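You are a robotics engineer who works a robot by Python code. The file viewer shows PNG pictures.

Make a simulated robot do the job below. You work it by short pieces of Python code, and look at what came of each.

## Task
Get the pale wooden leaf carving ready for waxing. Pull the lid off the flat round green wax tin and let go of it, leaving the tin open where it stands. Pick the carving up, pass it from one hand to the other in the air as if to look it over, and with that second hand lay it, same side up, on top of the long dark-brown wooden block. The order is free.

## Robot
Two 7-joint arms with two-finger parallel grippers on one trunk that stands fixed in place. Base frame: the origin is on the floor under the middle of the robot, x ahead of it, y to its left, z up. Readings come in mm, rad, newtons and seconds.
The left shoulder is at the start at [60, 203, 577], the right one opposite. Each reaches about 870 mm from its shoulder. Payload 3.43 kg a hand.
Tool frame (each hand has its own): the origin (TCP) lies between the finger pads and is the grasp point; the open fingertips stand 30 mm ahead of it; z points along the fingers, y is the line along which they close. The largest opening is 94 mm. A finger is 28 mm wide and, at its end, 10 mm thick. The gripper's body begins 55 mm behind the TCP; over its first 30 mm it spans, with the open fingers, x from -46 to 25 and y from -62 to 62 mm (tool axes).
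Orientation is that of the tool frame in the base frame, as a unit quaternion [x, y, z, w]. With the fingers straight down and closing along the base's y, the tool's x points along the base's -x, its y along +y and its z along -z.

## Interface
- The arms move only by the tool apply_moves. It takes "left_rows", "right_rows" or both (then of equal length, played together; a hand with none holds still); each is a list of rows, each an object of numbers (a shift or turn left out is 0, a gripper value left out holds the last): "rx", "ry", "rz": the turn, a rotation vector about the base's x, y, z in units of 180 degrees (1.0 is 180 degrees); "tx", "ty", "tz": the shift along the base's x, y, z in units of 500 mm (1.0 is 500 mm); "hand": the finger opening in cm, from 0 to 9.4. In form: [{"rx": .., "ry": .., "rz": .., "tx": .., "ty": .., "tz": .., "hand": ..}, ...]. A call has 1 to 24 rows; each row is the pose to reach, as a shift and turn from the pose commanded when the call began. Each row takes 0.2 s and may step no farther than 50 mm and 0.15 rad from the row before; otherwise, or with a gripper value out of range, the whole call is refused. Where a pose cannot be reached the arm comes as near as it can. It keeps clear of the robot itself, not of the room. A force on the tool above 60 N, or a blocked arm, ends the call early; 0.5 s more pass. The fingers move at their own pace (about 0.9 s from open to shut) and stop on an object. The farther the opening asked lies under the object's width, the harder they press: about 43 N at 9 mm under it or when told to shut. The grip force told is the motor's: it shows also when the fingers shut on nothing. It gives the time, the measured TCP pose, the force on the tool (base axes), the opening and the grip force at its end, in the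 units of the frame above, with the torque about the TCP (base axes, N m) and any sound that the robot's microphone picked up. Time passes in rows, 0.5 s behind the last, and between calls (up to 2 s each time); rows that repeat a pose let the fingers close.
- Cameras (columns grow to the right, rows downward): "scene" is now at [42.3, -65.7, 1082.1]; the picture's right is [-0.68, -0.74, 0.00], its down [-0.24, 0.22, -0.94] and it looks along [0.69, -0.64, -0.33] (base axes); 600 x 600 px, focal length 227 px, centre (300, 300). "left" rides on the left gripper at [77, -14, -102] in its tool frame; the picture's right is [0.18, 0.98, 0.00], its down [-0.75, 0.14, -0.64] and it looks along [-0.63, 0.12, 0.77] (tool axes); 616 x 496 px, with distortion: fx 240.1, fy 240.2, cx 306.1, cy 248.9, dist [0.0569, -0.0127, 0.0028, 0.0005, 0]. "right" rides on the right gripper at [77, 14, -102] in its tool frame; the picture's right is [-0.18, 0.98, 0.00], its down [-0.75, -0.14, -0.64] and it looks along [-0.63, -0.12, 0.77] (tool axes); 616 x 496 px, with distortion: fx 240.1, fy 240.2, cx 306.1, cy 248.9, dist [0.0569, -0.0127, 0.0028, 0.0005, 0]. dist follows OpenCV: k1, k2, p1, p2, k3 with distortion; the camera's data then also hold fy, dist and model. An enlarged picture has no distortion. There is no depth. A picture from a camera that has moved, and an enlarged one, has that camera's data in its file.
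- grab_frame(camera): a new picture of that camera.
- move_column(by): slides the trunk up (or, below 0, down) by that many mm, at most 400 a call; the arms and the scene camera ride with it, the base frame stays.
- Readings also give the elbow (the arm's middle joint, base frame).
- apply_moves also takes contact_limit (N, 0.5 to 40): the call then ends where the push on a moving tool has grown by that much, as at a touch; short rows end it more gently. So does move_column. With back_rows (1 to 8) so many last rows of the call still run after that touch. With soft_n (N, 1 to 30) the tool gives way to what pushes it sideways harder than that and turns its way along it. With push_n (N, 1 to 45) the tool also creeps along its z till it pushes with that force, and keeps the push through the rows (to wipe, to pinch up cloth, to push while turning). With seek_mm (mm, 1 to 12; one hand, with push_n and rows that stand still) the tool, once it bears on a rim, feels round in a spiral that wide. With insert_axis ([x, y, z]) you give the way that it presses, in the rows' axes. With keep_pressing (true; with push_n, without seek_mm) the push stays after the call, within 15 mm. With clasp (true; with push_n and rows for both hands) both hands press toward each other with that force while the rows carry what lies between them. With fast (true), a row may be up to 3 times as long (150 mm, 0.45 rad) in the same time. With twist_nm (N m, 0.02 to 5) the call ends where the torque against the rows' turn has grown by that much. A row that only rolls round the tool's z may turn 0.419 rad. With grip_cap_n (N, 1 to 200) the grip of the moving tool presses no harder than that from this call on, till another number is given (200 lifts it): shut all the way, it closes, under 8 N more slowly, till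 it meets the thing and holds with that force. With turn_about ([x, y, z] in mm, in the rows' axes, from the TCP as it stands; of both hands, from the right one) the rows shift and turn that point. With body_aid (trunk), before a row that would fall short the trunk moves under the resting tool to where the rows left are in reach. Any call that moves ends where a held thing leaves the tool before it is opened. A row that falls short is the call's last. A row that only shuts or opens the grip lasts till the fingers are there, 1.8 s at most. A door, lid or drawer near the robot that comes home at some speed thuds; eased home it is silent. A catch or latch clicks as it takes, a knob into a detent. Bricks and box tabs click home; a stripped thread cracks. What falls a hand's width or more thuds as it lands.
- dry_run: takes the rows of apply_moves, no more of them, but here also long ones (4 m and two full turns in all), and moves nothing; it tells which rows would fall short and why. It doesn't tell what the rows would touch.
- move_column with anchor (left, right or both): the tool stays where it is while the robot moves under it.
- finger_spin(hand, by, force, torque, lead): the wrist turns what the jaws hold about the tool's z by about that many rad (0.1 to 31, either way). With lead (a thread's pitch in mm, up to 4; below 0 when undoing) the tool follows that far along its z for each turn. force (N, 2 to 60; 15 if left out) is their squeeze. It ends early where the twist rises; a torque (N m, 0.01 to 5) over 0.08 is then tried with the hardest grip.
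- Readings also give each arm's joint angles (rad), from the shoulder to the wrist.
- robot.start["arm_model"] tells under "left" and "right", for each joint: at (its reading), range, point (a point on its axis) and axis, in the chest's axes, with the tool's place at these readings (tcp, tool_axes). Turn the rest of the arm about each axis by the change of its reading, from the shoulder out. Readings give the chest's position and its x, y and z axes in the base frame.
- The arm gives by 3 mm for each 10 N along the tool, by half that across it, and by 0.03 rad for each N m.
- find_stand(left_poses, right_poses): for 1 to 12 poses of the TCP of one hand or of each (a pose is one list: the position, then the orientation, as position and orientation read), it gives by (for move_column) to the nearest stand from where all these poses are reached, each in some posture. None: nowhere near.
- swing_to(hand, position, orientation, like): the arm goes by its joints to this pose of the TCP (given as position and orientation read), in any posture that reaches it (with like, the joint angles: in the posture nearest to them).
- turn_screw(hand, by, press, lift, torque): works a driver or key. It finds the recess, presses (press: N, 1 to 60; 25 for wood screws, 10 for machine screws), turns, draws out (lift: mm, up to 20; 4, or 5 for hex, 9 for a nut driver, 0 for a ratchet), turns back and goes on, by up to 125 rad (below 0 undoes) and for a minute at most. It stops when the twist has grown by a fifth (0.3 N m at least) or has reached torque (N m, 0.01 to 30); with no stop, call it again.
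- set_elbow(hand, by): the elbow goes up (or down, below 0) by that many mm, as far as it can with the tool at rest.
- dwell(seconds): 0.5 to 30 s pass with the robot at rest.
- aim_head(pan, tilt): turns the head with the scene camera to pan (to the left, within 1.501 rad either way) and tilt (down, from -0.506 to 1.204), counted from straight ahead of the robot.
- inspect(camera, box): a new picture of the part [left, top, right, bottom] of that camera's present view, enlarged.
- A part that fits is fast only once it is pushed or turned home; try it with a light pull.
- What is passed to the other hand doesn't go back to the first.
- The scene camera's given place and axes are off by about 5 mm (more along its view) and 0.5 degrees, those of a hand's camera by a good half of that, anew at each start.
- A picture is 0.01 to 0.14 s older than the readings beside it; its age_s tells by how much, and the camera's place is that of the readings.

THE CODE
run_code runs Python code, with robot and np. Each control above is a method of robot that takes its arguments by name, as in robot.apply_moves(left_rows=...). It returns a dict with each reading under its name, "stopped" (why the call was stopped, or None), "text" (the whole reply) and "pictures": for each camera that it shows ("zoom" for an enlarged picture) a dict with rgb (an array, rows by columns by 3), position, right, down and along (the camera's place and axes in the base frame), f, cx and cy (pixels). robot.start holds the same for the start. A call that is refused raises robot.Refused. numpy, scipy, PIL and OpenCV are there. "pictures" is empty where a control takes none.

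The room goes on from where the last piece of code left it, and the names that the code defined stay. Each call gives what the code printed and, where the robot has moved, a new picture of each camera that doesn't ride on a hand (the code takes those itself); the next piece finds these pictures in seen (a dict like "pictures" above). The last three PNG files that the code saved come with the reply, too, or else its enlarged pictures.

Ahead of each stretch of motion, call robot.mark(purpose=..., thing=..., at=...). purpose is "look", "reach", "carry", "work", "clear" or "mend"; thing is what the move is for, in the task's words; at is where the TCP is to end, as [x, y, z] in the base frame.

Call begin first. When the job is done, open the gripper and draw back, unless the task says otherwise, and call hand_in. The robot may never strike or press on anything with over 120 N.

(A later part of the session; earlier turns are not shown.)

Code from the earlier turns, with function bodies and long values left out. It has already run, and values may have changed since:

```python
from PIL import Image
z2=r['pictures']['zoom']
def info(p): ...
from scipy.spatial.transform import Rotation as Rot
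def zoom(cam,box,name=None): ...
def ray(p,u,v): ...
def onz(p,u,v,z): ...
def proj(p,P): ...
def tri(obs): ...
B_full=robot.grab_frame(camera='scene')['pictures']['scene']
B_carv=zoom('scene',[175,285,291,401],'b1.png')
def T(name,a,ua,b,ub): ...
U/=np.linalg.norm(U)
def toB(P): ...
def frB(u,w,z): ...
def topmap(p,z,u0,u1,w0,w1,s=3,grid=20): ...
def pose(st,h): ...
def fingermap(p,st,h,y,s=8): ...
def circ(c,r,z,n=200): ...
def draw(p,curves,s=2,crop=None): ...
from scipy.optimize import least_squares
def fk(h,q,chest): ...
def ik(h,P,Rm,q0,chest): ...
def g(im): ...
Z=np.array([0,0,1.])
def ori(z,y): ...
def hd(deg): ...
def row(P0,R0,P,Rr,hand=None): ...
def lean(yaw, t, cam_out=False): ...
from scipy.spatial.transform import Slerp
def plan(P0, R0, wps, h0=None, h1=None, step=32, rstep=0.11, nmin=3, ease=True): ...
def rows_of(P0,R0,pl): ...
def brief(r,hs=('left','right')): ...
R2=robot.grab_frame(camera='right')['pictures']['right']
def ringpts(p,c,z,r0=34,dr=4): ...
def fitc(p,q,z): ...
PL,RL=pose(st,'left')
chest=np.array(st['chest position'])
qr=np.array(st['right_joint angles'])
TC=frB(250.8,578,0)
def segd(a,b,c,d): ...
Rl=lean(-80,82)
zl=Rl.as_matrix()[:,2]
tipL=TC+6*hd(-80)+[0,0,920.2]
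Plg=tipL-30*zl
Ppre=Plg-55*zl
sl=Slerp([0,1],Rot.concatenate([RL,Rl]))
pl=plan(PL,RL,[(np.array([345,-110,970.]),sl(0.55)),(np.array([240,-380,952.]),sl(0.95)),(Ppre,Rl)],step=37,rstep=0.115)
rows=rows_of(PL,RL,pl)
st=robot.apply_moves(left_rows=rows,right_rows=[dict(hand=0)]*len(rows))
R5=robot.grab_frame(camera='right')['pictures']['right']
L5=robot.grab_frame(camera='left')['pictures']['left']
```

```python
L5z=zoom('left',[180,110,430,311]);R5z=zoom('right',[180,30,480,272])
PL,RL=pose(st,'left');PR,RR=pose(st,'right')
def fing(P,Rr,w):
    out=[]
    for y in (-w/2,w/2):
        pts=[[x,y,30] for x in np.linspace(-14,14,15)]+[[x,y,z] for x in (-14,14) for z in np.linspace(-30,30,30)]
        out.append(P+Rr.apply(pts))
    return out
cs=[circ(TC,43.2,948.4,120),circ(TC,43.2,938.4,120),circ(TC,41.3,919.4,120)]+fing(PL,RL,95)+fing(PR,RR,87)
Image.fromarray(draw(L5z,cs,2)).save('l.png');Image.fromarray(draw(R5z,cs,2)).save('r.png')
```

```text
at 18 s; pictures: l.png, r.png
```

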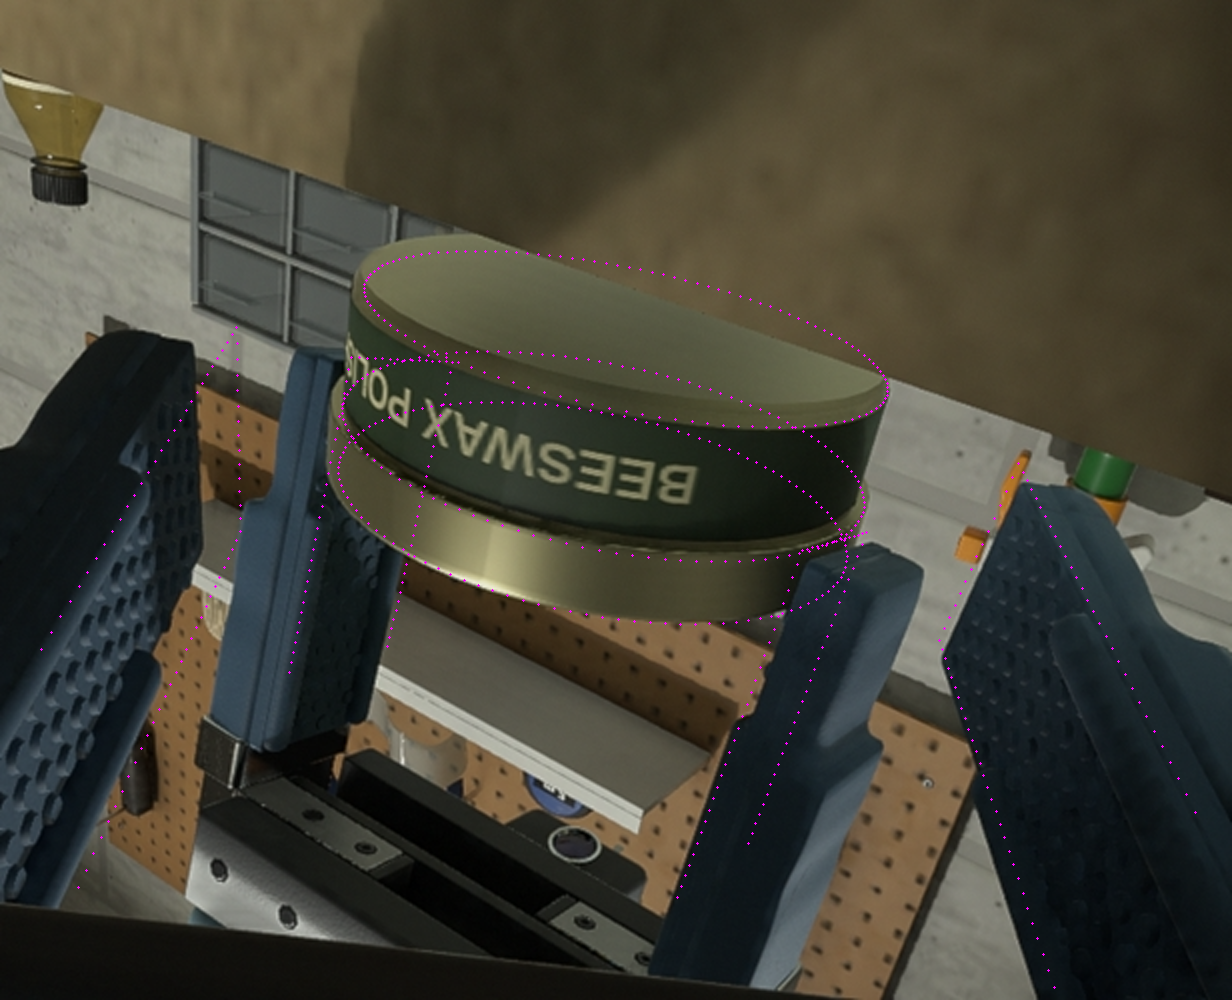

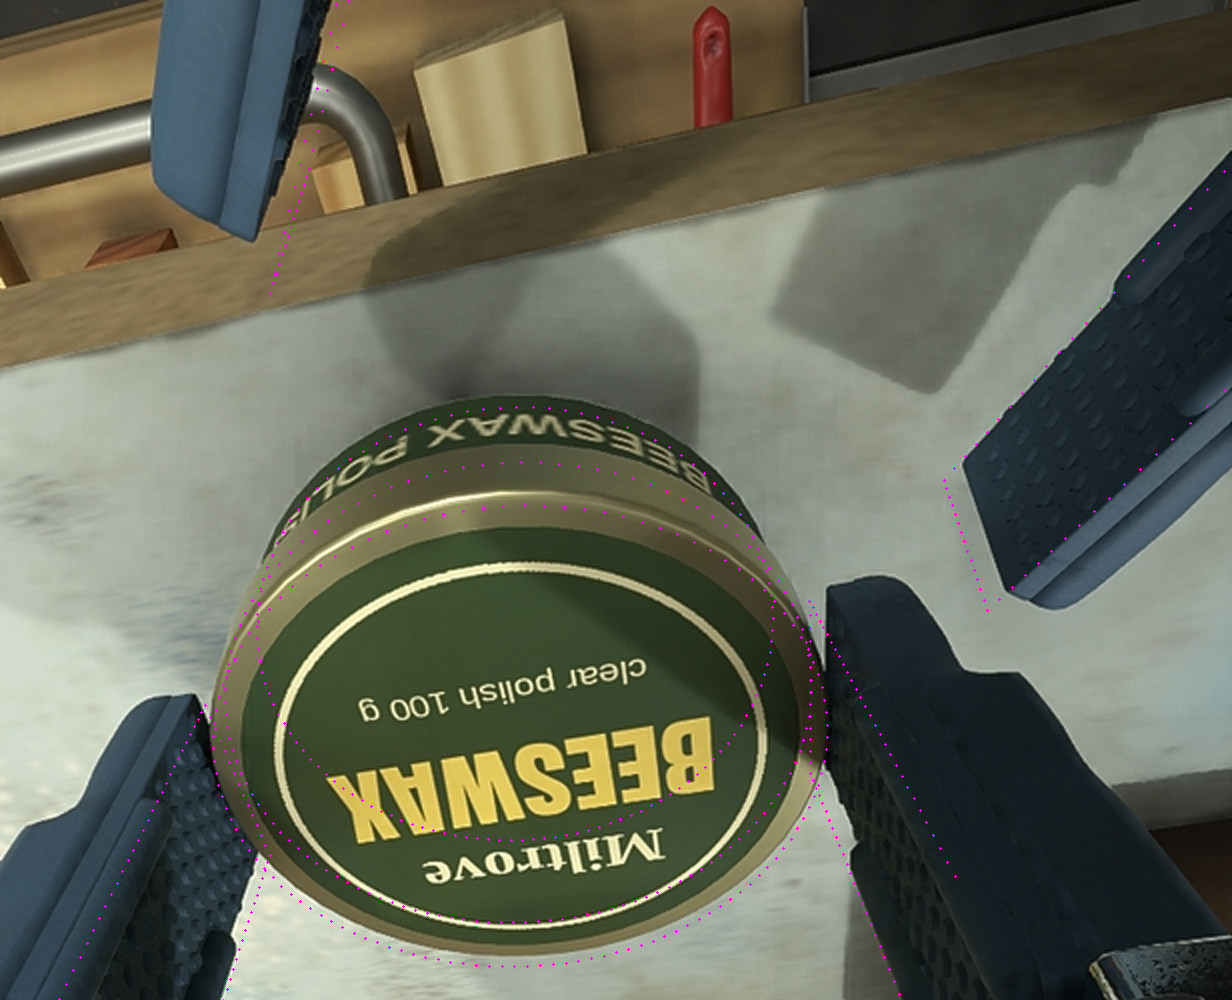

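```python
for nm,a,b,m in [('-y low',(191,343),(310,85),(14,-48,30)),('-y up',(202,553),(254,241),(-14,-48,30)),('+y low',(1025,486),(964,466),(14,48,30)),('+y up',(943,659),(1007,593),(-14,48,30))]:
    X,e=tri([(L5z,a[0]/2,a[1]/2),(R5z,b[0]/2,b[1]/2)]);print(nm,X,RL.inv().apply(X-PL),e)
def onplane(p,q,c,n):
    out=[]
    for a in q:
        o,d=ray(p,*a);out.append(o+d*((c-o)@n)/(d@n))
    return np.array(out)
c,_=fitc(R5z,np.array([(281,750),(520,566),(763,750),(520,927)])/2,948.4);qr_=ringpts(R5z,c,948.4,c[2],3.5)
obs=[(R5z,qr_,0,0),
 (L5z,np.array([(358,272),(500,361),(600,390),(700,409),(800,414),(860,404),(884,388),(450,235),(400,239)])/2,1,1),
 (L5z,np.array([(331,402),(360,453),(420,492),(500,522),(600,545),(700,554),(800,545),(868,500)])/2,2,2)]
def res(x):
    c=x[:3];n=np.array([x[3],x[4],1]);n/=np.linalg.norm(n);out=[]
    dz=[0,-29.7,-10.7];rr=[34.1,40.9,43.2]
    for p,q,i,j in obs:
        cc=c+dz[i]*n+(x[5:8] if p is L5z else 0);out+=list((np.linalg.norm(onplane(p,q,cc,n)-cc,axis=1)-rr[j])*(0.5 if i==0 else 1))
    return np.r_[out,0.3*x[5:8]]
s=least_squares(res,[*TC[:2],948.4,0,0,0,0,0],loss='soft_l1');x=s.x;n=np.array([x[3],x[4],1]);print(toB(x[:3]),np.degrees(toB(n)[:2]),x[5:],np.abs(s.fun).mean())
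print('tilt along approach, lateral',np.degrees(n@hd(-80)),np.degrees(n@hd(10)))
tc=x[:3]-10.7*n;print('lid lower centre in left tool',RL.inv().apply(tc-PL),RL.inv().apply(tc+x[5:8]-PL),tc)
```

```text
-y low [ 171.38 -536.95  914.48] [ 15.02 -49.95  22.29] [[2.6, 0.3], [-2.1, -1.9]]
-y up [ 172.14 -544.04  943.56] [-14.78 -50.55  25.25] [[2.4, 0.1], [-2.8, -2.1]]
+y low [ 268.38 -524.22  915.57] [12.95 47.77 26.58] [[-0.2, -0.2], [0.3, 0.0]]
+y up [ 268.69 -527.99  942.72] [-14.45  47.32  26.49] [[-0.4, -0.4], [0.7, 0.0]]
[250.74 576.42 947.92] [0.21 0.14] [-1.34  3.73 -2.42] 0.13647030787922454
tilt along approach, lateral 0.23685137596089342 -0.09464145576078872
lid lower centre in left tool [-15.73   0.28  75.87] [-12.79  -0.38  72.34] [ 231.   -584.57  937.22]
at 18 s; pictures: none, as the robot has not moved
```

```python
Pt=PL+RL.apply([2.8,1.4,55]);print(Pt)
robot.mark(purpose='reach',thing='body of the green wax tin, to hold it while the lid is pulled',at=Pt.tolist())
rows=rows_of(PL,RL,plan(PL,RL,[(PL+RL.apply([2.8,1.2,20]),RL),(Pt,RL)],nmin=5))
st=robot.apply_moves(left_rows=rows,right_rows=[dict(hand=0)]*len(rows),contact_limit=5);brief(st)
L6z=zoom('left',[180,110,430,311],'l.png');R6z=zoom('right',[170,50,470,292],'r.png')
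S6=zoom('scene',[340,300,440,400],'s.png')
```

```text
[ 227.95 -561.48  921.8 ]
t 21.1 stopped None
left [226.9, -561.0, 922.8] B [236.91 556.85 922.8 ] [0.485, 0.58, -0.422, 0.5] F [-0.3, 0.3, 0.2] M [0.02, 0.01, -0.03] w 94.2 0.0 q [-1.244, 1.107, 0.305, 0.827, -0.824, 0.182, 0.513] el [152.1, -44.3, 915.9]
right [227.3, -581.8, 968.4] B [251.35 571.82 968.4 ] [0.384, 0.919, -0.033, 0.081] F [0.3, -0.1, -2.1] M [0.03, 0.03, 0.01] w 86.7 42.7 q [1.595, -0.155, 0.531, 1.023, -0.042, 1.777, -0.302] el [79.9, -298.2, 1023.4]
left joints allow a turn about the tool's z of: [3.665, -3.665]
right joints allow a turn about the tool's z of: [2.618, -2.793]
chest position: [0.9, -1.0, 690.8]
at 21 s; pictures: scene, l.png, r.png, s.png
```

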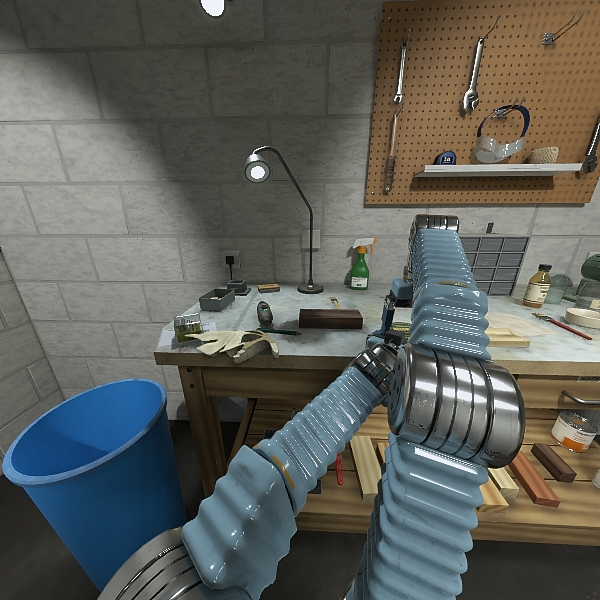

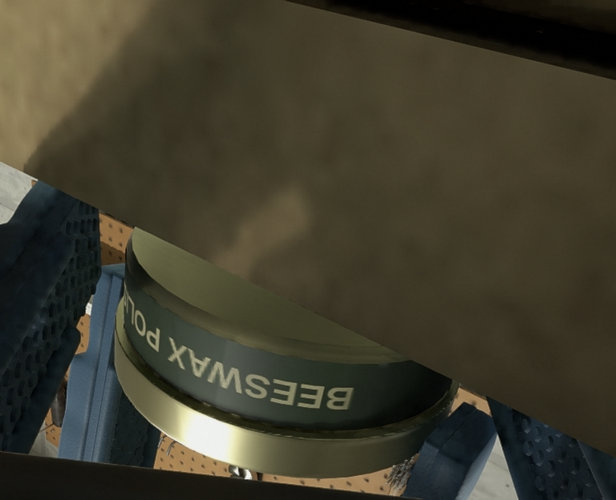

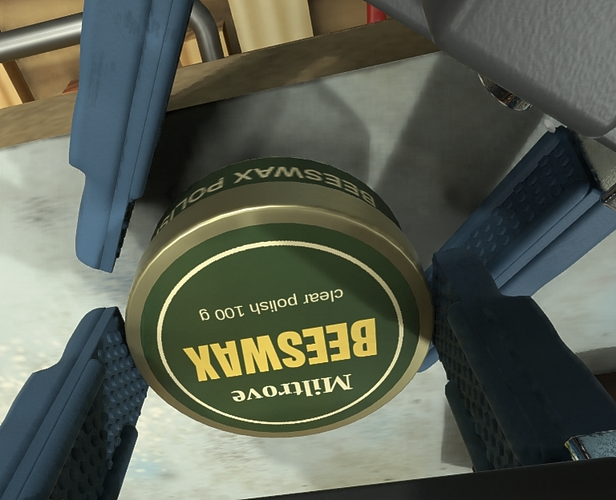

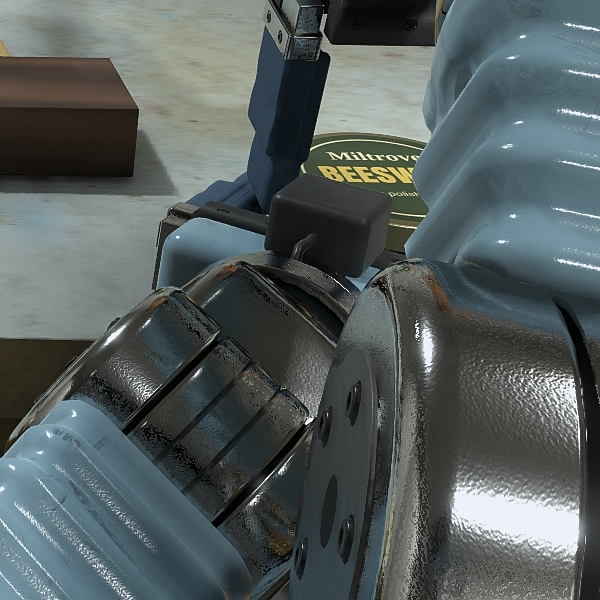

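```python
PL,RL=pose(st,'left');PR,RR=pose(st,'right')
L6c=dict(L6z);L6c['position']=L6z['position']-x[5:8]
X,e=tri([(L6c,101,278),(R6z,112,272)]);d=X-tc;print(X,e,'ahead',d@hd(-80),'lat',d@hd(10),'dz',d[2])
for z in (931,933,935,937):
    d=onz(R6z,112,272,z)-tc;d2=onz(R6z,424,371,z)-tc;print(z,d@hd(-80),d@hd(10),'|',d2@hd(-80),d2@hd(10))
```

```text
[ 183.08 -595.83  934.77] [[0.0, -0.0], [0.0, 0.1]] ahead 2.7660111770611664 lat -49.14854902723203 dz -2.452061418033736
931 5.641436975514007 -49.33364851794802 | 4.404534800500737 58.14626965496957
933 4.1129021815008455 -49.2413311134171 | 2.895998424838559 56.50083575516874
935 2.5843673874876774 -49.1490137088862 | 1.387462049176513 54.855401855367994
937 1.055832593474404 -49.056696304355256 | -0.12107432648566481 53.20996795556715
at 21 s; pictures: none, as the robot has not moved
```

```python
d=(4.5*zl+0.8*hd(10))/500
rows=[dict(tx=d[0],ty=d[1],tz=d[2],hand=h) for h in (9.4,0,0)]
st=robot.apply_moves(left_rows=rows,right_rows=[dict(hand=0)]*len(rows));brief(st)
L6z=zoom('left',[180,110,430,311],'l.png');R6z=zoom('right',[170,50,470,292],'r.png')
```

```text
t 22.5 stopped None
left [230.0, -566.5, 921.6] B [238.62 562.93 921.6 ] [0.485, 0.579, -0.422, 0.502] F [-0.3, 0.8, -0.3] M [0.04, 0.05, 0.01] w 80.4 42.7 q [-1.239, 1.131, 0.33, 0.791, -0.824, 0.195, 0.487] el [156.3, -49.5, 909.1]
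right [227.2, -581.8, 968.9] B [251.42 571.75 968.9 ] [0.384, 0.919, -0.034, 0.082] F [-0.5, 0.0, 1.1] M [-0.02, -0.01, 0.04] w 86.7 43.2 q [1.595, -0.155, 0.529, 1.021, -0.042, 1.777, -0.302] el [79.9, -298.2, 1023.4]
left_mean force: [-0.05, -0.09, 0.14]
right_mean force: [0.44, 0.03, 1.28]
left joints allow a turn about the tool's z of: [3.665, -3.665]
right joints allow a turn about the tool's z of: [2.793, -2.793]
chest position: [0.9, -1.0, 690.8]
heard: pop
at 23 s; pictures: scene, l.png, r.png
```

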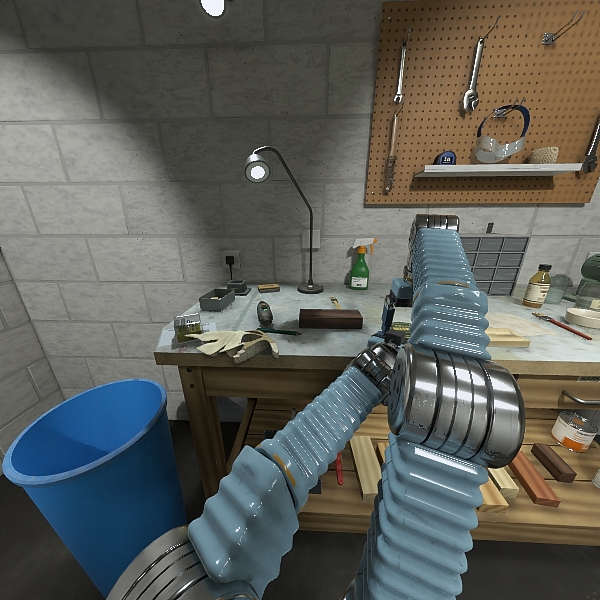

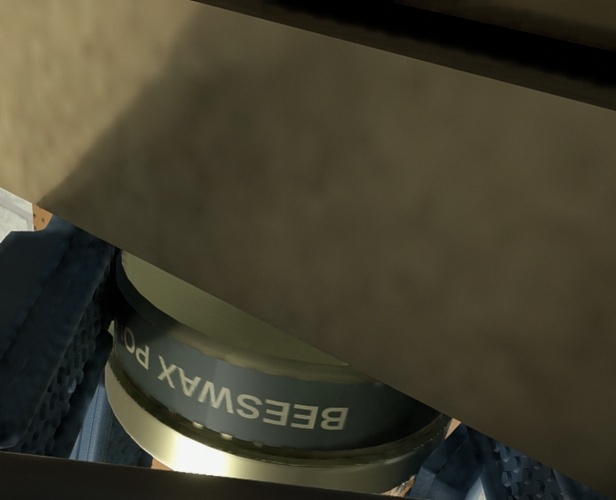

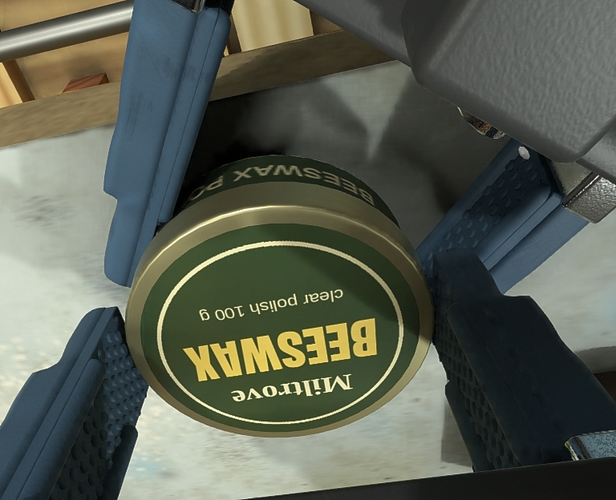

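```python
PL,RL=pose(st,'left');PR,RR=pose(st,'right')
rows=[dict(tz=z/500,hand=0) for z in (2,6,12,18,21)]
print(robot.dry_run(right_rows=rows)['text'])
robot.mark(purpose='work',thing='pull the lid off the green wax tin',at=(PR+[0,0,21]).tolist())
st=robot.apply_moves(right_rows=rows,left_rows=[dict(hand=0)]*len(rows));brief(st)
L7z=zoom('left',[180,130,430,331],'l.png');R7z=zoom('right',[170,50,470,292],'r.png')
S7=zoom('scene',[340,285,440,385],'s.png')
```

```text
every row is in reach
t 24.0 stopped None
left [230.0, -566.5, 921.9] B [238.62 562.93 921.9 ] [0.485, 0.579, -0.422, 0.501] F [0.3, 0.1, -0.4] M [0.03, 0.02, -0.04] w 80.4 42.9 q [-1.239, 1.131, 0.328, 0.791, -0.824, 0.194, 0.489] el [156.3, -49.5, 909.1]
right [227.9, -583.4, 989.5] B [252.06 573.37 989.5 ] [0.384, 0.919, -0.034, 0.082] F [0.1, -0.9, -0.1] M [-0.01, 0.0, 0.01] w 86.7 43.5 q [1.573, -0.098, 0.581, 0.878, -0.103, 1.876, -0.267] el [79.8, -318.8, 1016.6]
left joints allow a turn about the tool's z of: [3.665, -3.84]
right joints allow a turn about the tool's z of: [3.316, -2.793]
chest position: [0.9, -1.0, 690.8]
at 24 s; pictures: scene, l.png, r.png, s.png
```

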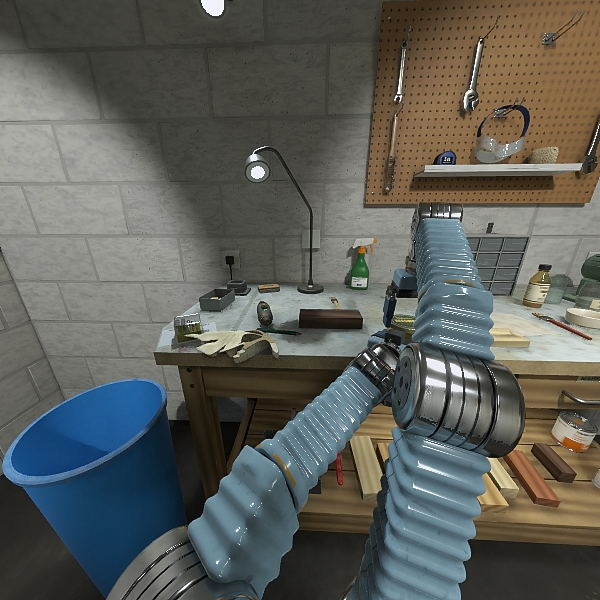

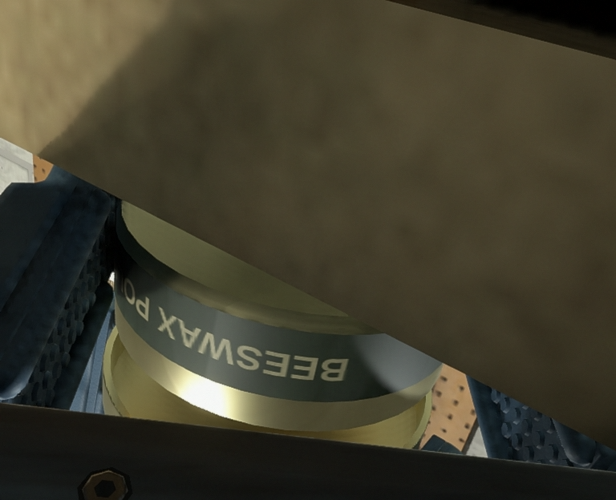

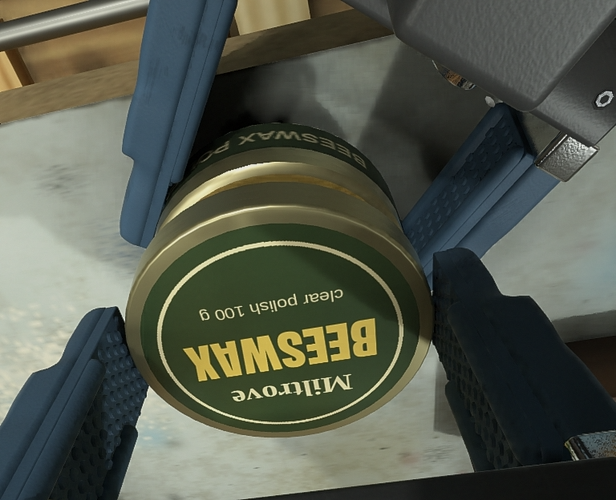

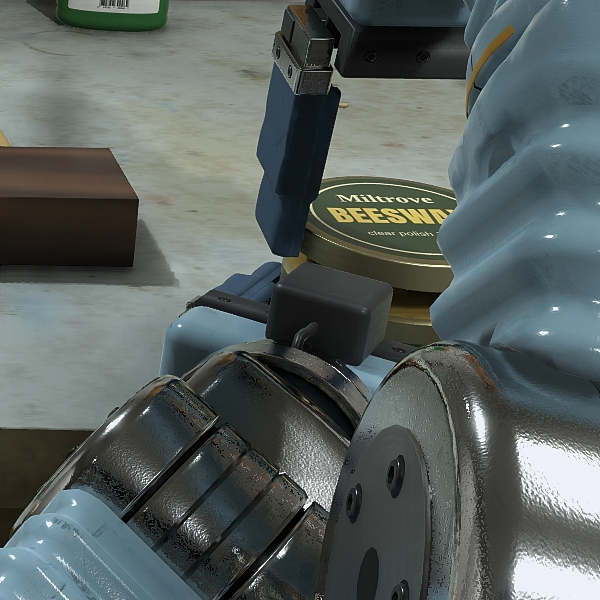

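```python
PL,RL=pose(st,'left');PR,RR=pose(st,'right')
tip0=PR+RR.apply([0,0,30]);print(toB(tip0))
def tcp(tip,Rm): return (np.array(tip)-Rm.apply([0,0,30]),Rm)
yawR=lambda a,R_:Rot.from_euler('z',a,degrees=True)*R_
for (u,w,a) in [(368,588,0),(368,588,-20),(360,610,-25),(330,660,-15)]:
    wps=[tcp(frB(252+(u-252)*.5,578+(w-578)*.5,958),yawR(a*.6,RR)),tcp(frB(252+(u-252)*.88,578+(w-578)*.88,950),yawR(a,RR)),tcp(frB(u,w,930),yawR(a,RR)),tcp(frB(u,w,912),yawR(a,RR))]
    pl=plan(PR,RR,wps,0,0,step=18);rows=rows_of(PR,RR,pl)
    print(u,w,a,len(rows),robot.dry_run(right_rows=rows)['text'])
Image.fromarray(topmap(R2,902,100,560,480,860,s=2,grid=40)).save('m.png')
```

```text
[252.09 578.68 959.97]
368 588 0 9 every row is in reach
368 588 -20 8 every row is in reach
360 610 -25 8 every row is in reach
330 660 -15 8 right hand would fall short: row 4, 5, 6, 7, 8 (row 4: the arm would meet the other arm; short by 25.0 mm and 0.07 rad; no clear posture reaches the last pose from here; it does with the tool turned by [-0.227, -0.122, 0.0] rad about the base axes; with body_aid the robot looks for a place from which the rows are in reach)
at 24 s; pictures: scene, m.png
```

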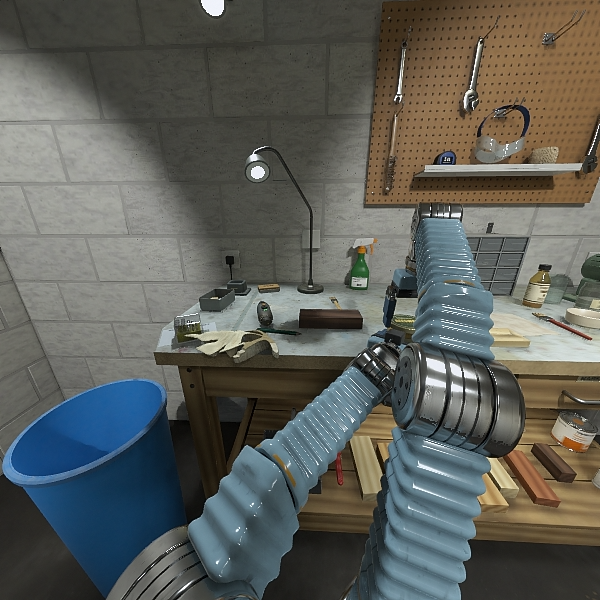

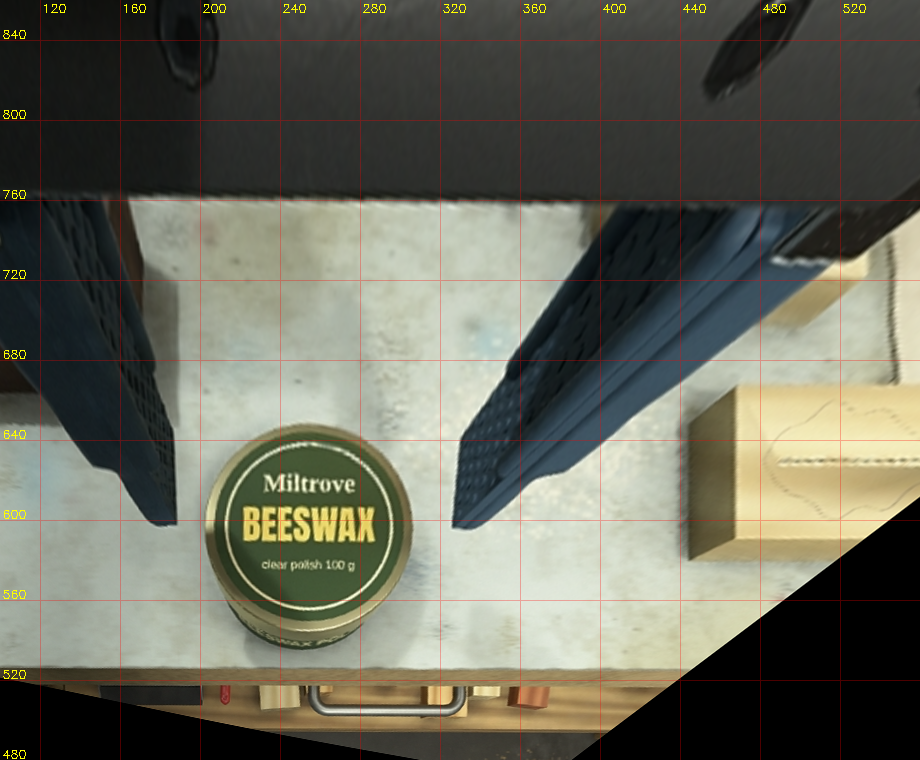

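```python
u,w,a=364,608,-12
wps=[tcp(frB(252+(u-252)*.5,578+(w-578)*.5,959),yawR(a*.6,RR)),tcp(frB(252+(u-252)*.92,578+(w-578)*.92,952),yawR(a,RR)),tcp(frB(u,w,930),yawR(a,RR)),tcp(frB(u,w,911),yawR(a,RR))]
pl=plan(PR,RR,wps,0,0,step=17);rows=rows_of(PR,RR,pl)
t=robot.dry_run(right_rows=rows)['text'];print(len(rows),t)
assert 'every row' in t
robot.mark(purpose='carry',thing='lid of the green wax tin, onto the bench',at=tcp(frB(u,w,904),yawR(a,RR))[0].tolist())
st=robot.apply_moves(right_rows=rows,left_rows=[dict(hand=0)]*len(rows));brief(st,['right'])
rows=[dict(tz=-z/500,hand=0) for z in (3,5,7,8.5)]
st=robot.apply_moves(right_rows=rows,left_rows=[dict(hand=0)]*len(rows),contact_limit=3);brief(st)
R8=robot.grab_frame(camera='right')['pictures']['right'];Image.fromarray(R8['rgb']).save('r.png')
S8=zoom('scene',[350,285,470,405],'s.png')
```

```text
9 right hand would fall short: row 6 (row 6: joint 6 at its end (1 is at the shoulder); short by 10.0 mm and 0.017 rad; another posture of the arm reaches the last pose; with body_aid the robot looks for a place from which the rows are in reach)
Traceback (most recent call last):
  File "code27", line 6, in <module>
    assert 'every row' in t
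           ^^^^^^^^^^^^^^^^
AssertionError
at 24 s; pictures: scene
```

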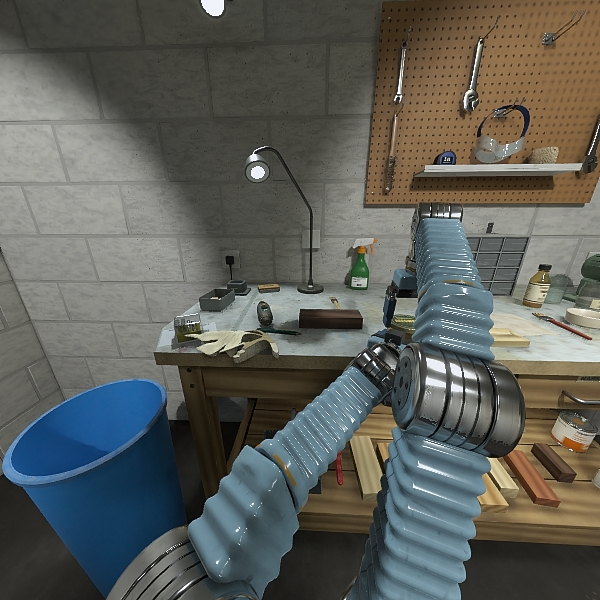

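```python
u,w,a=366,595,-24
wps=[tcp(frB(252+(u-252)*.5,578+(w-578)*.4,958),yawR(a*.6,RR)),tcp(frB(252+(u-252)*.9,578+(w-578)*.8,951),yawR(a,RR)),tcp(frB(u,w,930),yawR(a,RR)),tcp(frB(u,w,911),yawR(a,RR))]
pl=plan(PR,RR,wps,0,0,step=17);rows=rows_of(PR,RR,pl)
t=robot.dry_run(right_rows=rows)['text'];print(len(rows),t)
assert 'every row' in t
robot.mark(purpose='carry',thing='lid of the green wax tin, onto the bench',at=tcp(frB(u,w,904),yawR(a,RR))[0].tolist())
st=robot.apply_moves(right_rows=rows,left_rows=[dict(hand=0)]*len(rows));brief(st,['right'])
assert not st['stopped']
rows=[dict(tz=-z/500,hand=0) for z in (3,5,7,8.5)]
st=robot.apply_moves(right_rows=rows,left_rows=[dict(hand=0)]*len(rows),contact_limit=3);brief(st)
R8=robot.grab_frame(camera='right')['pictures']['right'];Image.fromarray(R8['rgb']).save('r.png')
S8=zoom('scene',[350,285,470,405],'s.png')
```

```text
9 every row is in reach
t 26.2 stopped None
right [158.9, -674.0, 940.2] B [364.94 588.51 940.2 ] [0.564, 0.821, -0.049, 0.072] F [0.4, -0.4, -0.3] M [-0.02, 0.02, -0.01] w 86.7 43.3 q [1.686, 0.04, 0.483, 0.831, -0.134, 1.766, -0.079] el [71.8, -365.8, 996.7]
left joints allow a turn about the tool's z of: [3.665, -3.84]
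right joints allow a turn about the tool's z of: [2.967, -2.967]
chest position: [0.8, -1.2, 690.8]
t 27.3 stopped None
left [230.1, -566.6, 921.9] B [238.62 563.07 921.9 ] [0.485, 0.579, -0.422, 0.501] F [-0.5, -0.6, 0.3] M [0.03, 0.01, -0.02] w 80.4 42.6 q [-1.239, 1.131, 0.328, 0.792, -0.824, 0.192, 0.489] el [156.3, -49.5, 909.1]
right [160.3, -672.9, 933.0] B [363.17 588.73 933.  ] [0.564, 0.821, -0.049, 0.072] F [0.9, 0.2, 0.4] M [-0.01, 0.03, -0.01] w 86.7 42.9 q [1.696, 0.023, 0.473, 0.885, -0.115, 1.726, -0.086] el [69.2, -359.6, 1001.3]
left joints allow a turn about the tool's z of: [3.665, -3.84]
right joints allow a turn about the tool's z of: [2.967, -2.793]
chest position: [0.8, -1.2, 690.8]
at 27 s; pictures: scene, r.png, s.png
```

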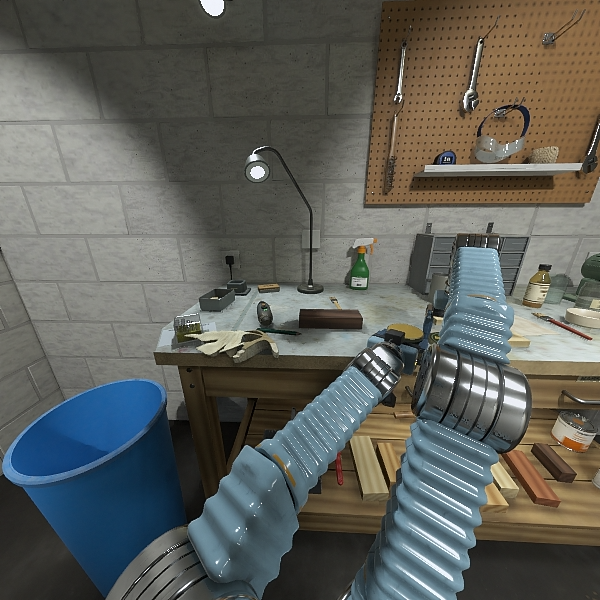

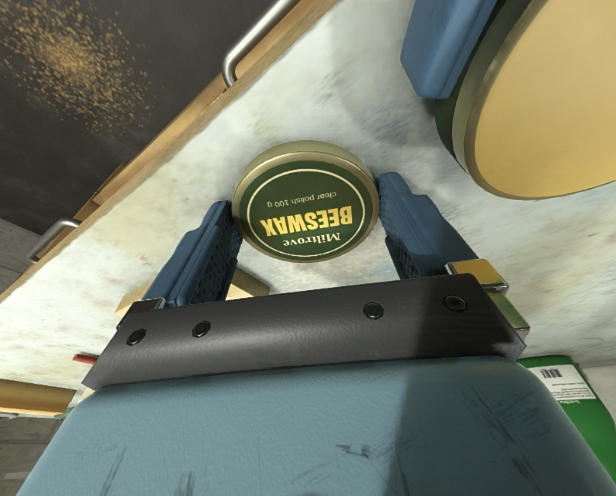

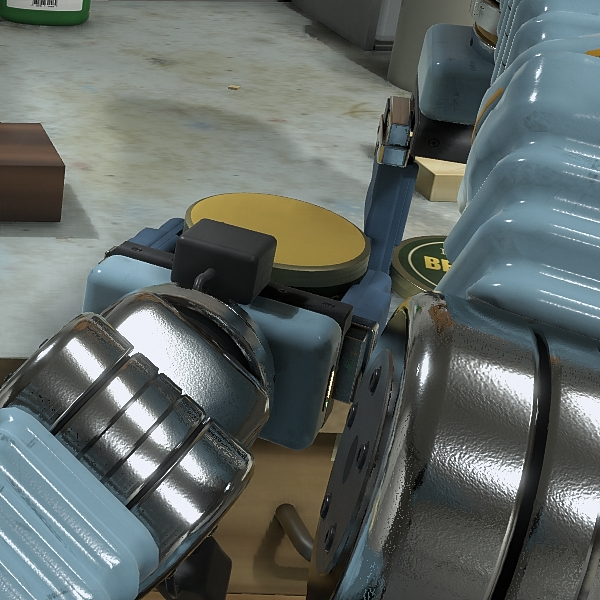

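```python
PL,RL=pose(st,'left');PR,RR=pose(st,'right')
robot.mark(purpose='clear',thing='lid of the green wax tin',at=PR.tolist())
st=robot.apply_moves(right_rows=[dict(hand=9.4)],left_rows=[dict(hand=0)])
robot.mark(purpose='carry',thing='open wax tin, down onto its own spot',at=(PL-[0,0,3]).tolist())
rows=[dict(tz=-z/500,hand=0) for z in (1.5,3,4.5)]
st=robot.apply_moves(left_rows=rows,contact_limit=2.5);brief(st)
st=robot.apply_moves(left_rows=[dict(hand=0)]*2,grip_cap_n=1);brief(st,['left'])
R8=robot.grab_frame(camera='right')['pictures']['right'];Image.fromarray(R8['rgb']).save('r.png')
S8=zoom('scene',[350,285,470,405],'s.png')
```

```text
t 28.4 stopped None
left [229.4, -566.4, 918.8] B [238.97 562.43 918.8 ] [0.485, 0.578, -0.423, 0.502] F [0.2, 0.4, 0.3] M [-0.04, -0.07, 0.02] w 80.4 42.9 q [-1.243, 1.127, 0.312, 0.805, -0.824, 0.178, 0.503] el [154.7, -52.1, 909.8]
right [159.9, -672.5, 932.8] B [363.17 588.16 932.8 ] [0.563, 0.822, -0.051, 0.072] F [1.5, -1.0, 1.7] M [-0.06, 0.04, 0.07] w 93.7 0.1 q [1.696, 0.021, 0.471, 0.887, -0.115, 1.726, -0.086] el [71.3, -359.0, 1002.4]
left joints allow a turn about the tool's z of: [3.665, -3.84]
chest position: [0.9, -1.1, 690.8]
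t 29.6 stopped None
left [229.1, -566.2, 918.5] B [239.04 562.08 918.5 ] [0.484, 0.576, -0.424, 0.504] F [-0.2, -0.7, 3.3] M [-0.09, -0.05, -0.04] w 81.6 4.4 q [-1.248, 1.124, 0.293, 0.813, -0.826, 0.162, 0.517] el [153.5, -49.3, 909.2]
left_mean force: [-0.06, -0.03, 2.44]
right_mean force: [1.04, -0.43, 2.15]
left joints allow a turn about the tool's z of: [3.665, -3.84]
chest position: [0.7, -0.9, 690.9]
at 30 s; pictures: scene, r.png, s.png
```

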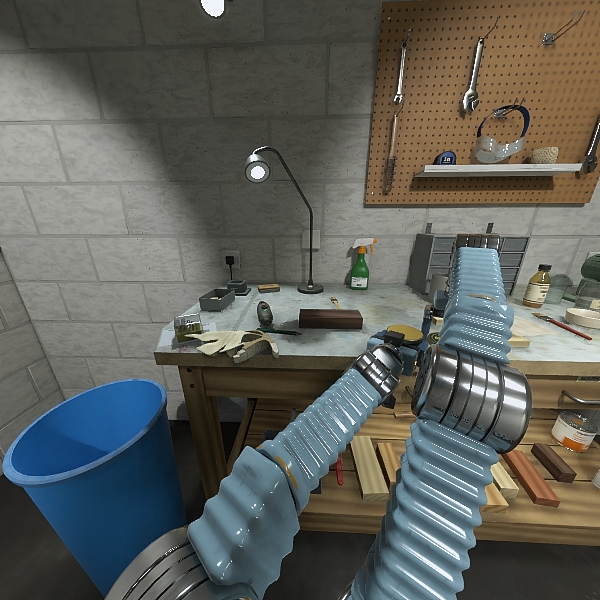

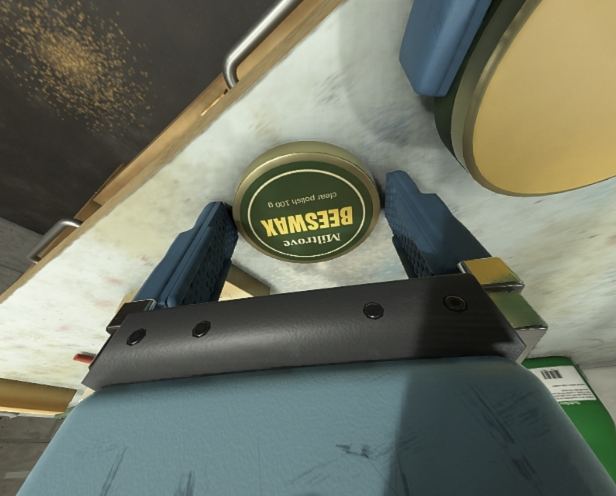

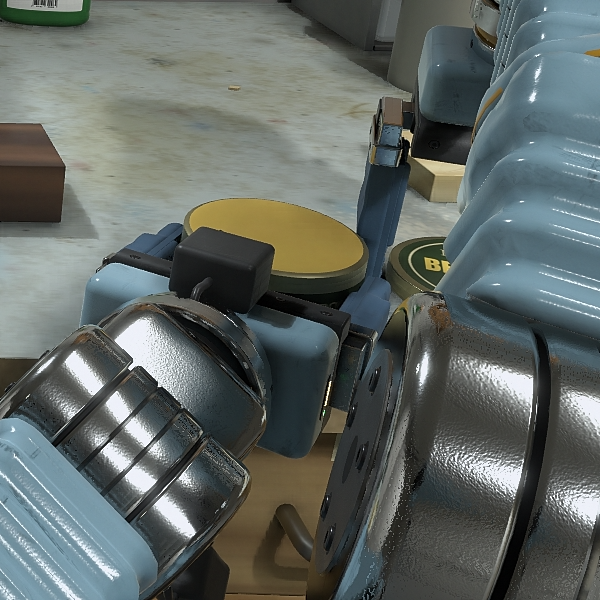

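```python
PL,RL=pose(st,'left')
robot.mark(purpose='clear',thing='open wax tin',at=PL.tolist())
st=robot.apply_moves(left_rows=[dict(hand=8.5),dict(hand=8.5),dict(hand=9.4,tz=2/500)]);brief(st)
R8=robot.grab_frame(camera='right')['pictures']['right'];Image.fromarray(R8['rgb']).save('r.png')
S8=zoom('scene',[350,285,470,405],'s.png')
Image.fromarray(topmap(B_carv,931.5,-180,-30,460,610,s=6,grid=10)).save('m1.png')
```

```text
t 31.0 stopped None
left [229.2, -566.0, 918.8] B [238.83 562.01 918.8 ] [0.485, 0.576, -0.425, 0.502] F [0.5, -0.6, -0.6] M [0.0, 0.01, 0.01] w 93.4 0.1 q [-1.241, 1.126, 0.312, 0.812, -0.824, 0.171, 0.503] el [155.7, -48.6, 906.5]
right [159.6, -673.7, 933.1] B [364.23 588.8  933.1 ] [0.563, 0.822, -0.05, 0.07] F [0.4, 0.4, 1.9] M [0.0, 0.07, 0.02] w 93.8 0.1 q [1.696, 0.021, 0.471, 0.887, -0.117, 1.728, -0.086] el [71.3, -359.0, 1002.4]
left joints allow a turn about the tool's z of: [3.665, -3.84]
chest position: [0.8, -1.0, 690.8]
at 31 s; pictures: scene, r.png, s.png, m1.png
```

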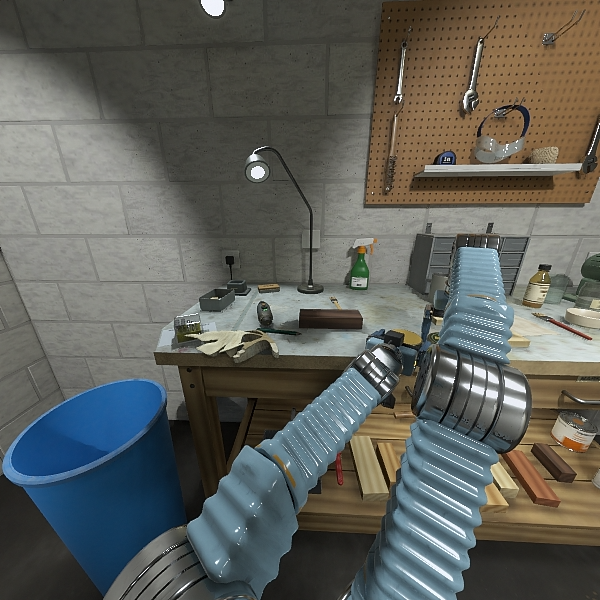

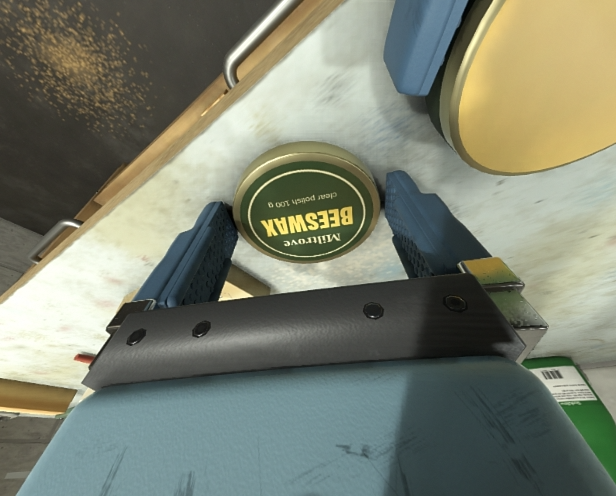

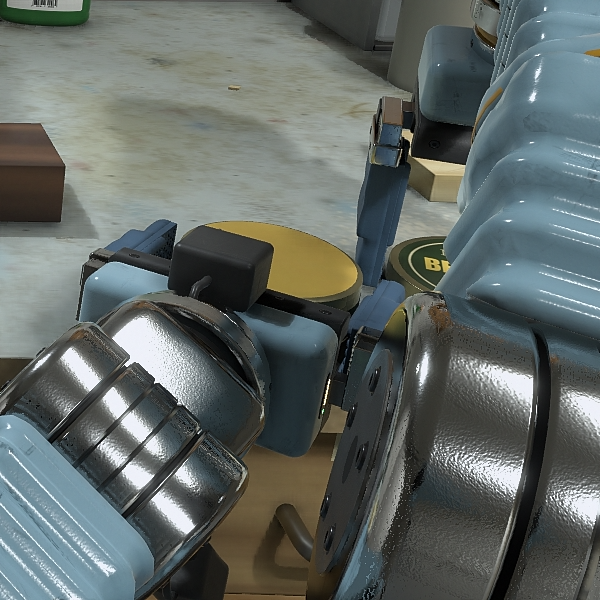

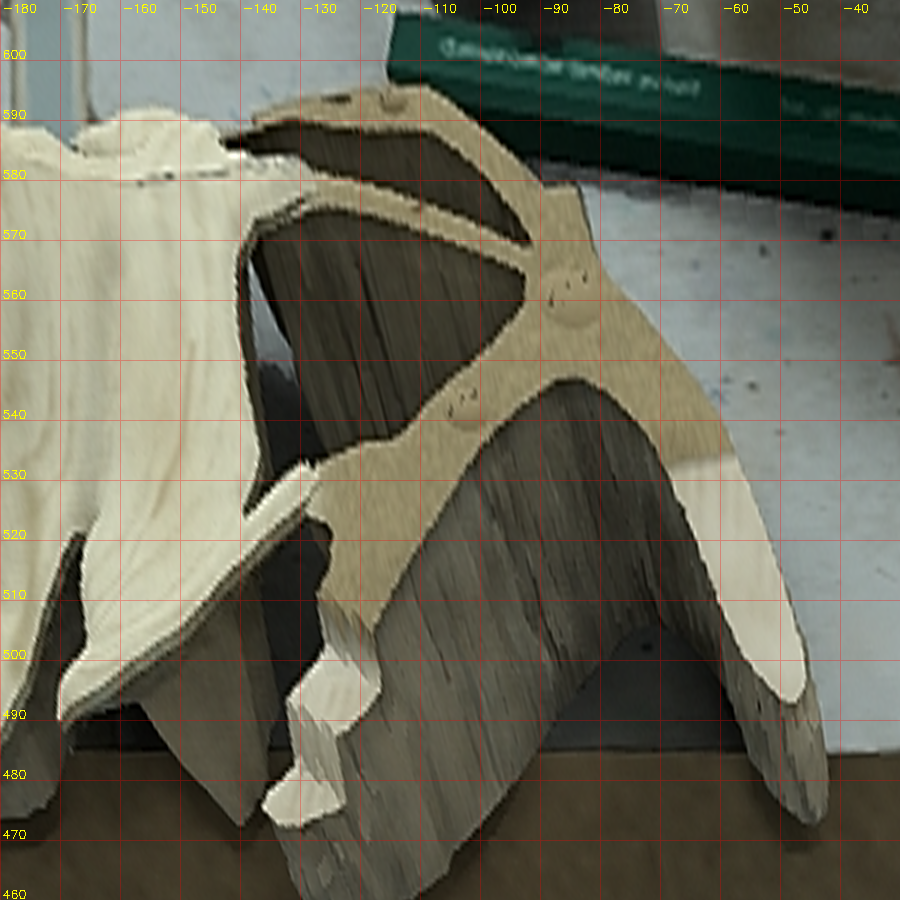

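```python
PL,RL=pose(st,'left');PR,RR=pose(st,'right')
Rc=ori(hd(-60),Z);zc=hd(-60)
tipC=frB(-117,522,916.5);PC=tipC-30*zc;PCpre=PC-52*zc
Rr_=lean(-13,35);zr=Rr_.apply([0,0,1])
DH=frB(110,10,70)
tipR=frB(-66,537,913)+DH;PRg=tipR-30*zr;PRpre=PRg-60*zr
DP=frB(81+160,701-550,35);PRplace=PRg-DH+DP
sl=Slerp([0,1],Rot.concatenate([RL,Rc]));sr=Slerp([0,1],Rot.concatenate([RR,Rr_]))
zl=RL.apply([0,0,1])
wl=[(PL-58*zl+[0,0,4],RL),(frB(130,445,940),sl(0.15)),(frB(-20,415,932),sl(0.65)),(frB(-120,420,920),sl(0.95)),(PCpre,Rc)]
tr=PR+RR.apply([0,0,30])
wr=[(PR+[0,0,20],RR),tcp(tr+frB(-5,-10,52),sr(0.08)),tcp(frB(260,535,990),sr(0.45)),(PRpre,Rr_)]
pl=plan(PL,RL,wl,nmin=20);pr_=plan(PR,RR,wr,nmin=20);print(len(pl),len(pr_))
n=len(pl)
rl=rows_of(PL,RL,pl);rr=rows_of(PR,RR,pr_)
for i in range(n):
    f=np.clip((i-6)/8,0,1);rl[i]['hand']=float(9.4+(5.6-9.4)*f);rr[i]['hand']=float(9.4+(3.0-9.4)*f)
for a,b in zip(pl,pr_):
    pts=toB(a[0]+a[1].apply([[14,57,30],[14,-57,30],[-14,57,30],[25,62,-55]]))
    p2=toB(b[0]+b[1].apply([[14,57,30],[14,-57,30]]))
    print(toB(a[0]).round(),pts[:,1].round(),pts[:,2].round(),'|',p2[0].round(),p2[1].round())
print(robot.dry_run(left_rows=rl,right_rows=rr)['text'])
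L=[rl[5],rl[10],rl[15],rl[-1],row(PL,RL,PC,Rc),row(PL,RL,PC+[0,0,50],Rc),row(PL,RL,PC+DH,Rc),row(PL,RL,PC+DH,Rc),row(PL,RL,PC+DH-70*zc,Rc),row(PL,RL,PC+DH-160*zc-100*U,Rc),row(PL,RL,PC+DH-160*zc-100*U,Rc)]
Rr2=[rr[5],rr[10],rr[15],rr[-1],rr[-1],rr[-1],rr[-1],row(PR,RR,PRg,Rr_),row(PR,RR,PRg,Rr_),row(PR,RR,PRplace+[0,0,30],Rr_),row(PR,RR,PRplace,Rr_)]
print(robot.dry_run(left_rows=L,right_rows=Rr2)['text'])
```

```text
20 20
[237. 558. 920.] [614. 548. 617. 547.] [902. 902. 930. 902.] | [309. 604. 904.] [413. 558. 904.]
[230. 547. 923.] [603. 537. 606. 536.] [905. 905. 933. 905.] | [309. 604. 913.] [413. 558. 913.]
[218. 529. 928.] [585. 519. 588. 518.] [909. 910. 937. 910.] | [308. 603. 927.] [413. 558. 927.]
[197. 507. 932.] [563. 497. 566. 496.] [915. 913. 943. 916.] | [305. 594. 948.] [412. 553. 947.]
[170. 481. 936.] [537. 473. 539. 470.] [924. 912. 952. 926.] | [296. 582. 960.] [405. 549. 958.]
[144. 457. 939.] [513. 450. 514. 445.] [932. 911. 959. 935.] | [280. 569. 969.] [391. 544. 965.]
[123. 439. 940.] [495. 434. 495. 426.] [938. 906. 964. 942.] | [258. 554. 975.] [371. 537. 970.]
[102. 428. 940.] [483. 425. 481. 413.] [944. 900. 970. 949.] | [235. 539. 980.] [348. 530. 975.]
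[ 79. 421. 939.] [475. 422. 472. 405.] [950. 894. 974. 956.] | [212. 526. 986.] [326. 525. 980.]
[ 56. 417. 937.] [471. 422. 467. 399.] [956. 888. 978. 963.] | [192. 515. 991.] [306. 522. 985.]
[ 33. 416. 936.] [468. 424. 463. 395.] [961. 883. 981. 968.] | [172. 506. 996.] [285. 520. 990.]
[  9. 416. 934.] [466. 428. 460. 392.] [965. 878. 983. 973.] | [ 152.  498. 1001.] [264. 519. 995.]
[-15. 415. 932.] [463. 431. 456. 388.] [969. 874. 984. 977.] | [ 131.  492. 1006.] [ 241.  519. 1000.]
[-40. 412. 930.] [457. 431. 450. 381.] [973. 870. 985. 980.] | [ 109.  486. 1010.] [ 218.  521. 1006.]
[-68. 408. 927.] [450. 431. 442. 373.] [975. 867. 984. 982.] | [  87.  482. 1014.] [ 193.  524. 1010.]
[-94. 408. 924.] [446. 434. 439. 369.] [975. 864. 981. 982.] | [  65.  480. 1018.] [ 168.  528. 1015.]
[-114.  415.  921.] [451. 445. 444. 373.] [975. 862. 978. 981.] | [  45.  478. 1021.] [ 146.  532. 1019.]
[-127.  428.  919.] [462. 459. 454. 383.] [975. 861. 976. 980.] | [  31.  478. 1023.] [ 130.  535. 1022.]
[-136.  439.  917.] [472. 471. 465. 393.] [974. 860. 974. 979.] | [  23.  478. 1024.] [ 120.  537. 1024.]
[-138.  443.  916.] [475. 475. 468. 396.] [974. 860. 974. 978.] | [  20.  478. 1024.] [ 117.  538. 1024.]
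every row is in reach
every row is in reach
at 31 s; pictures: scene
```

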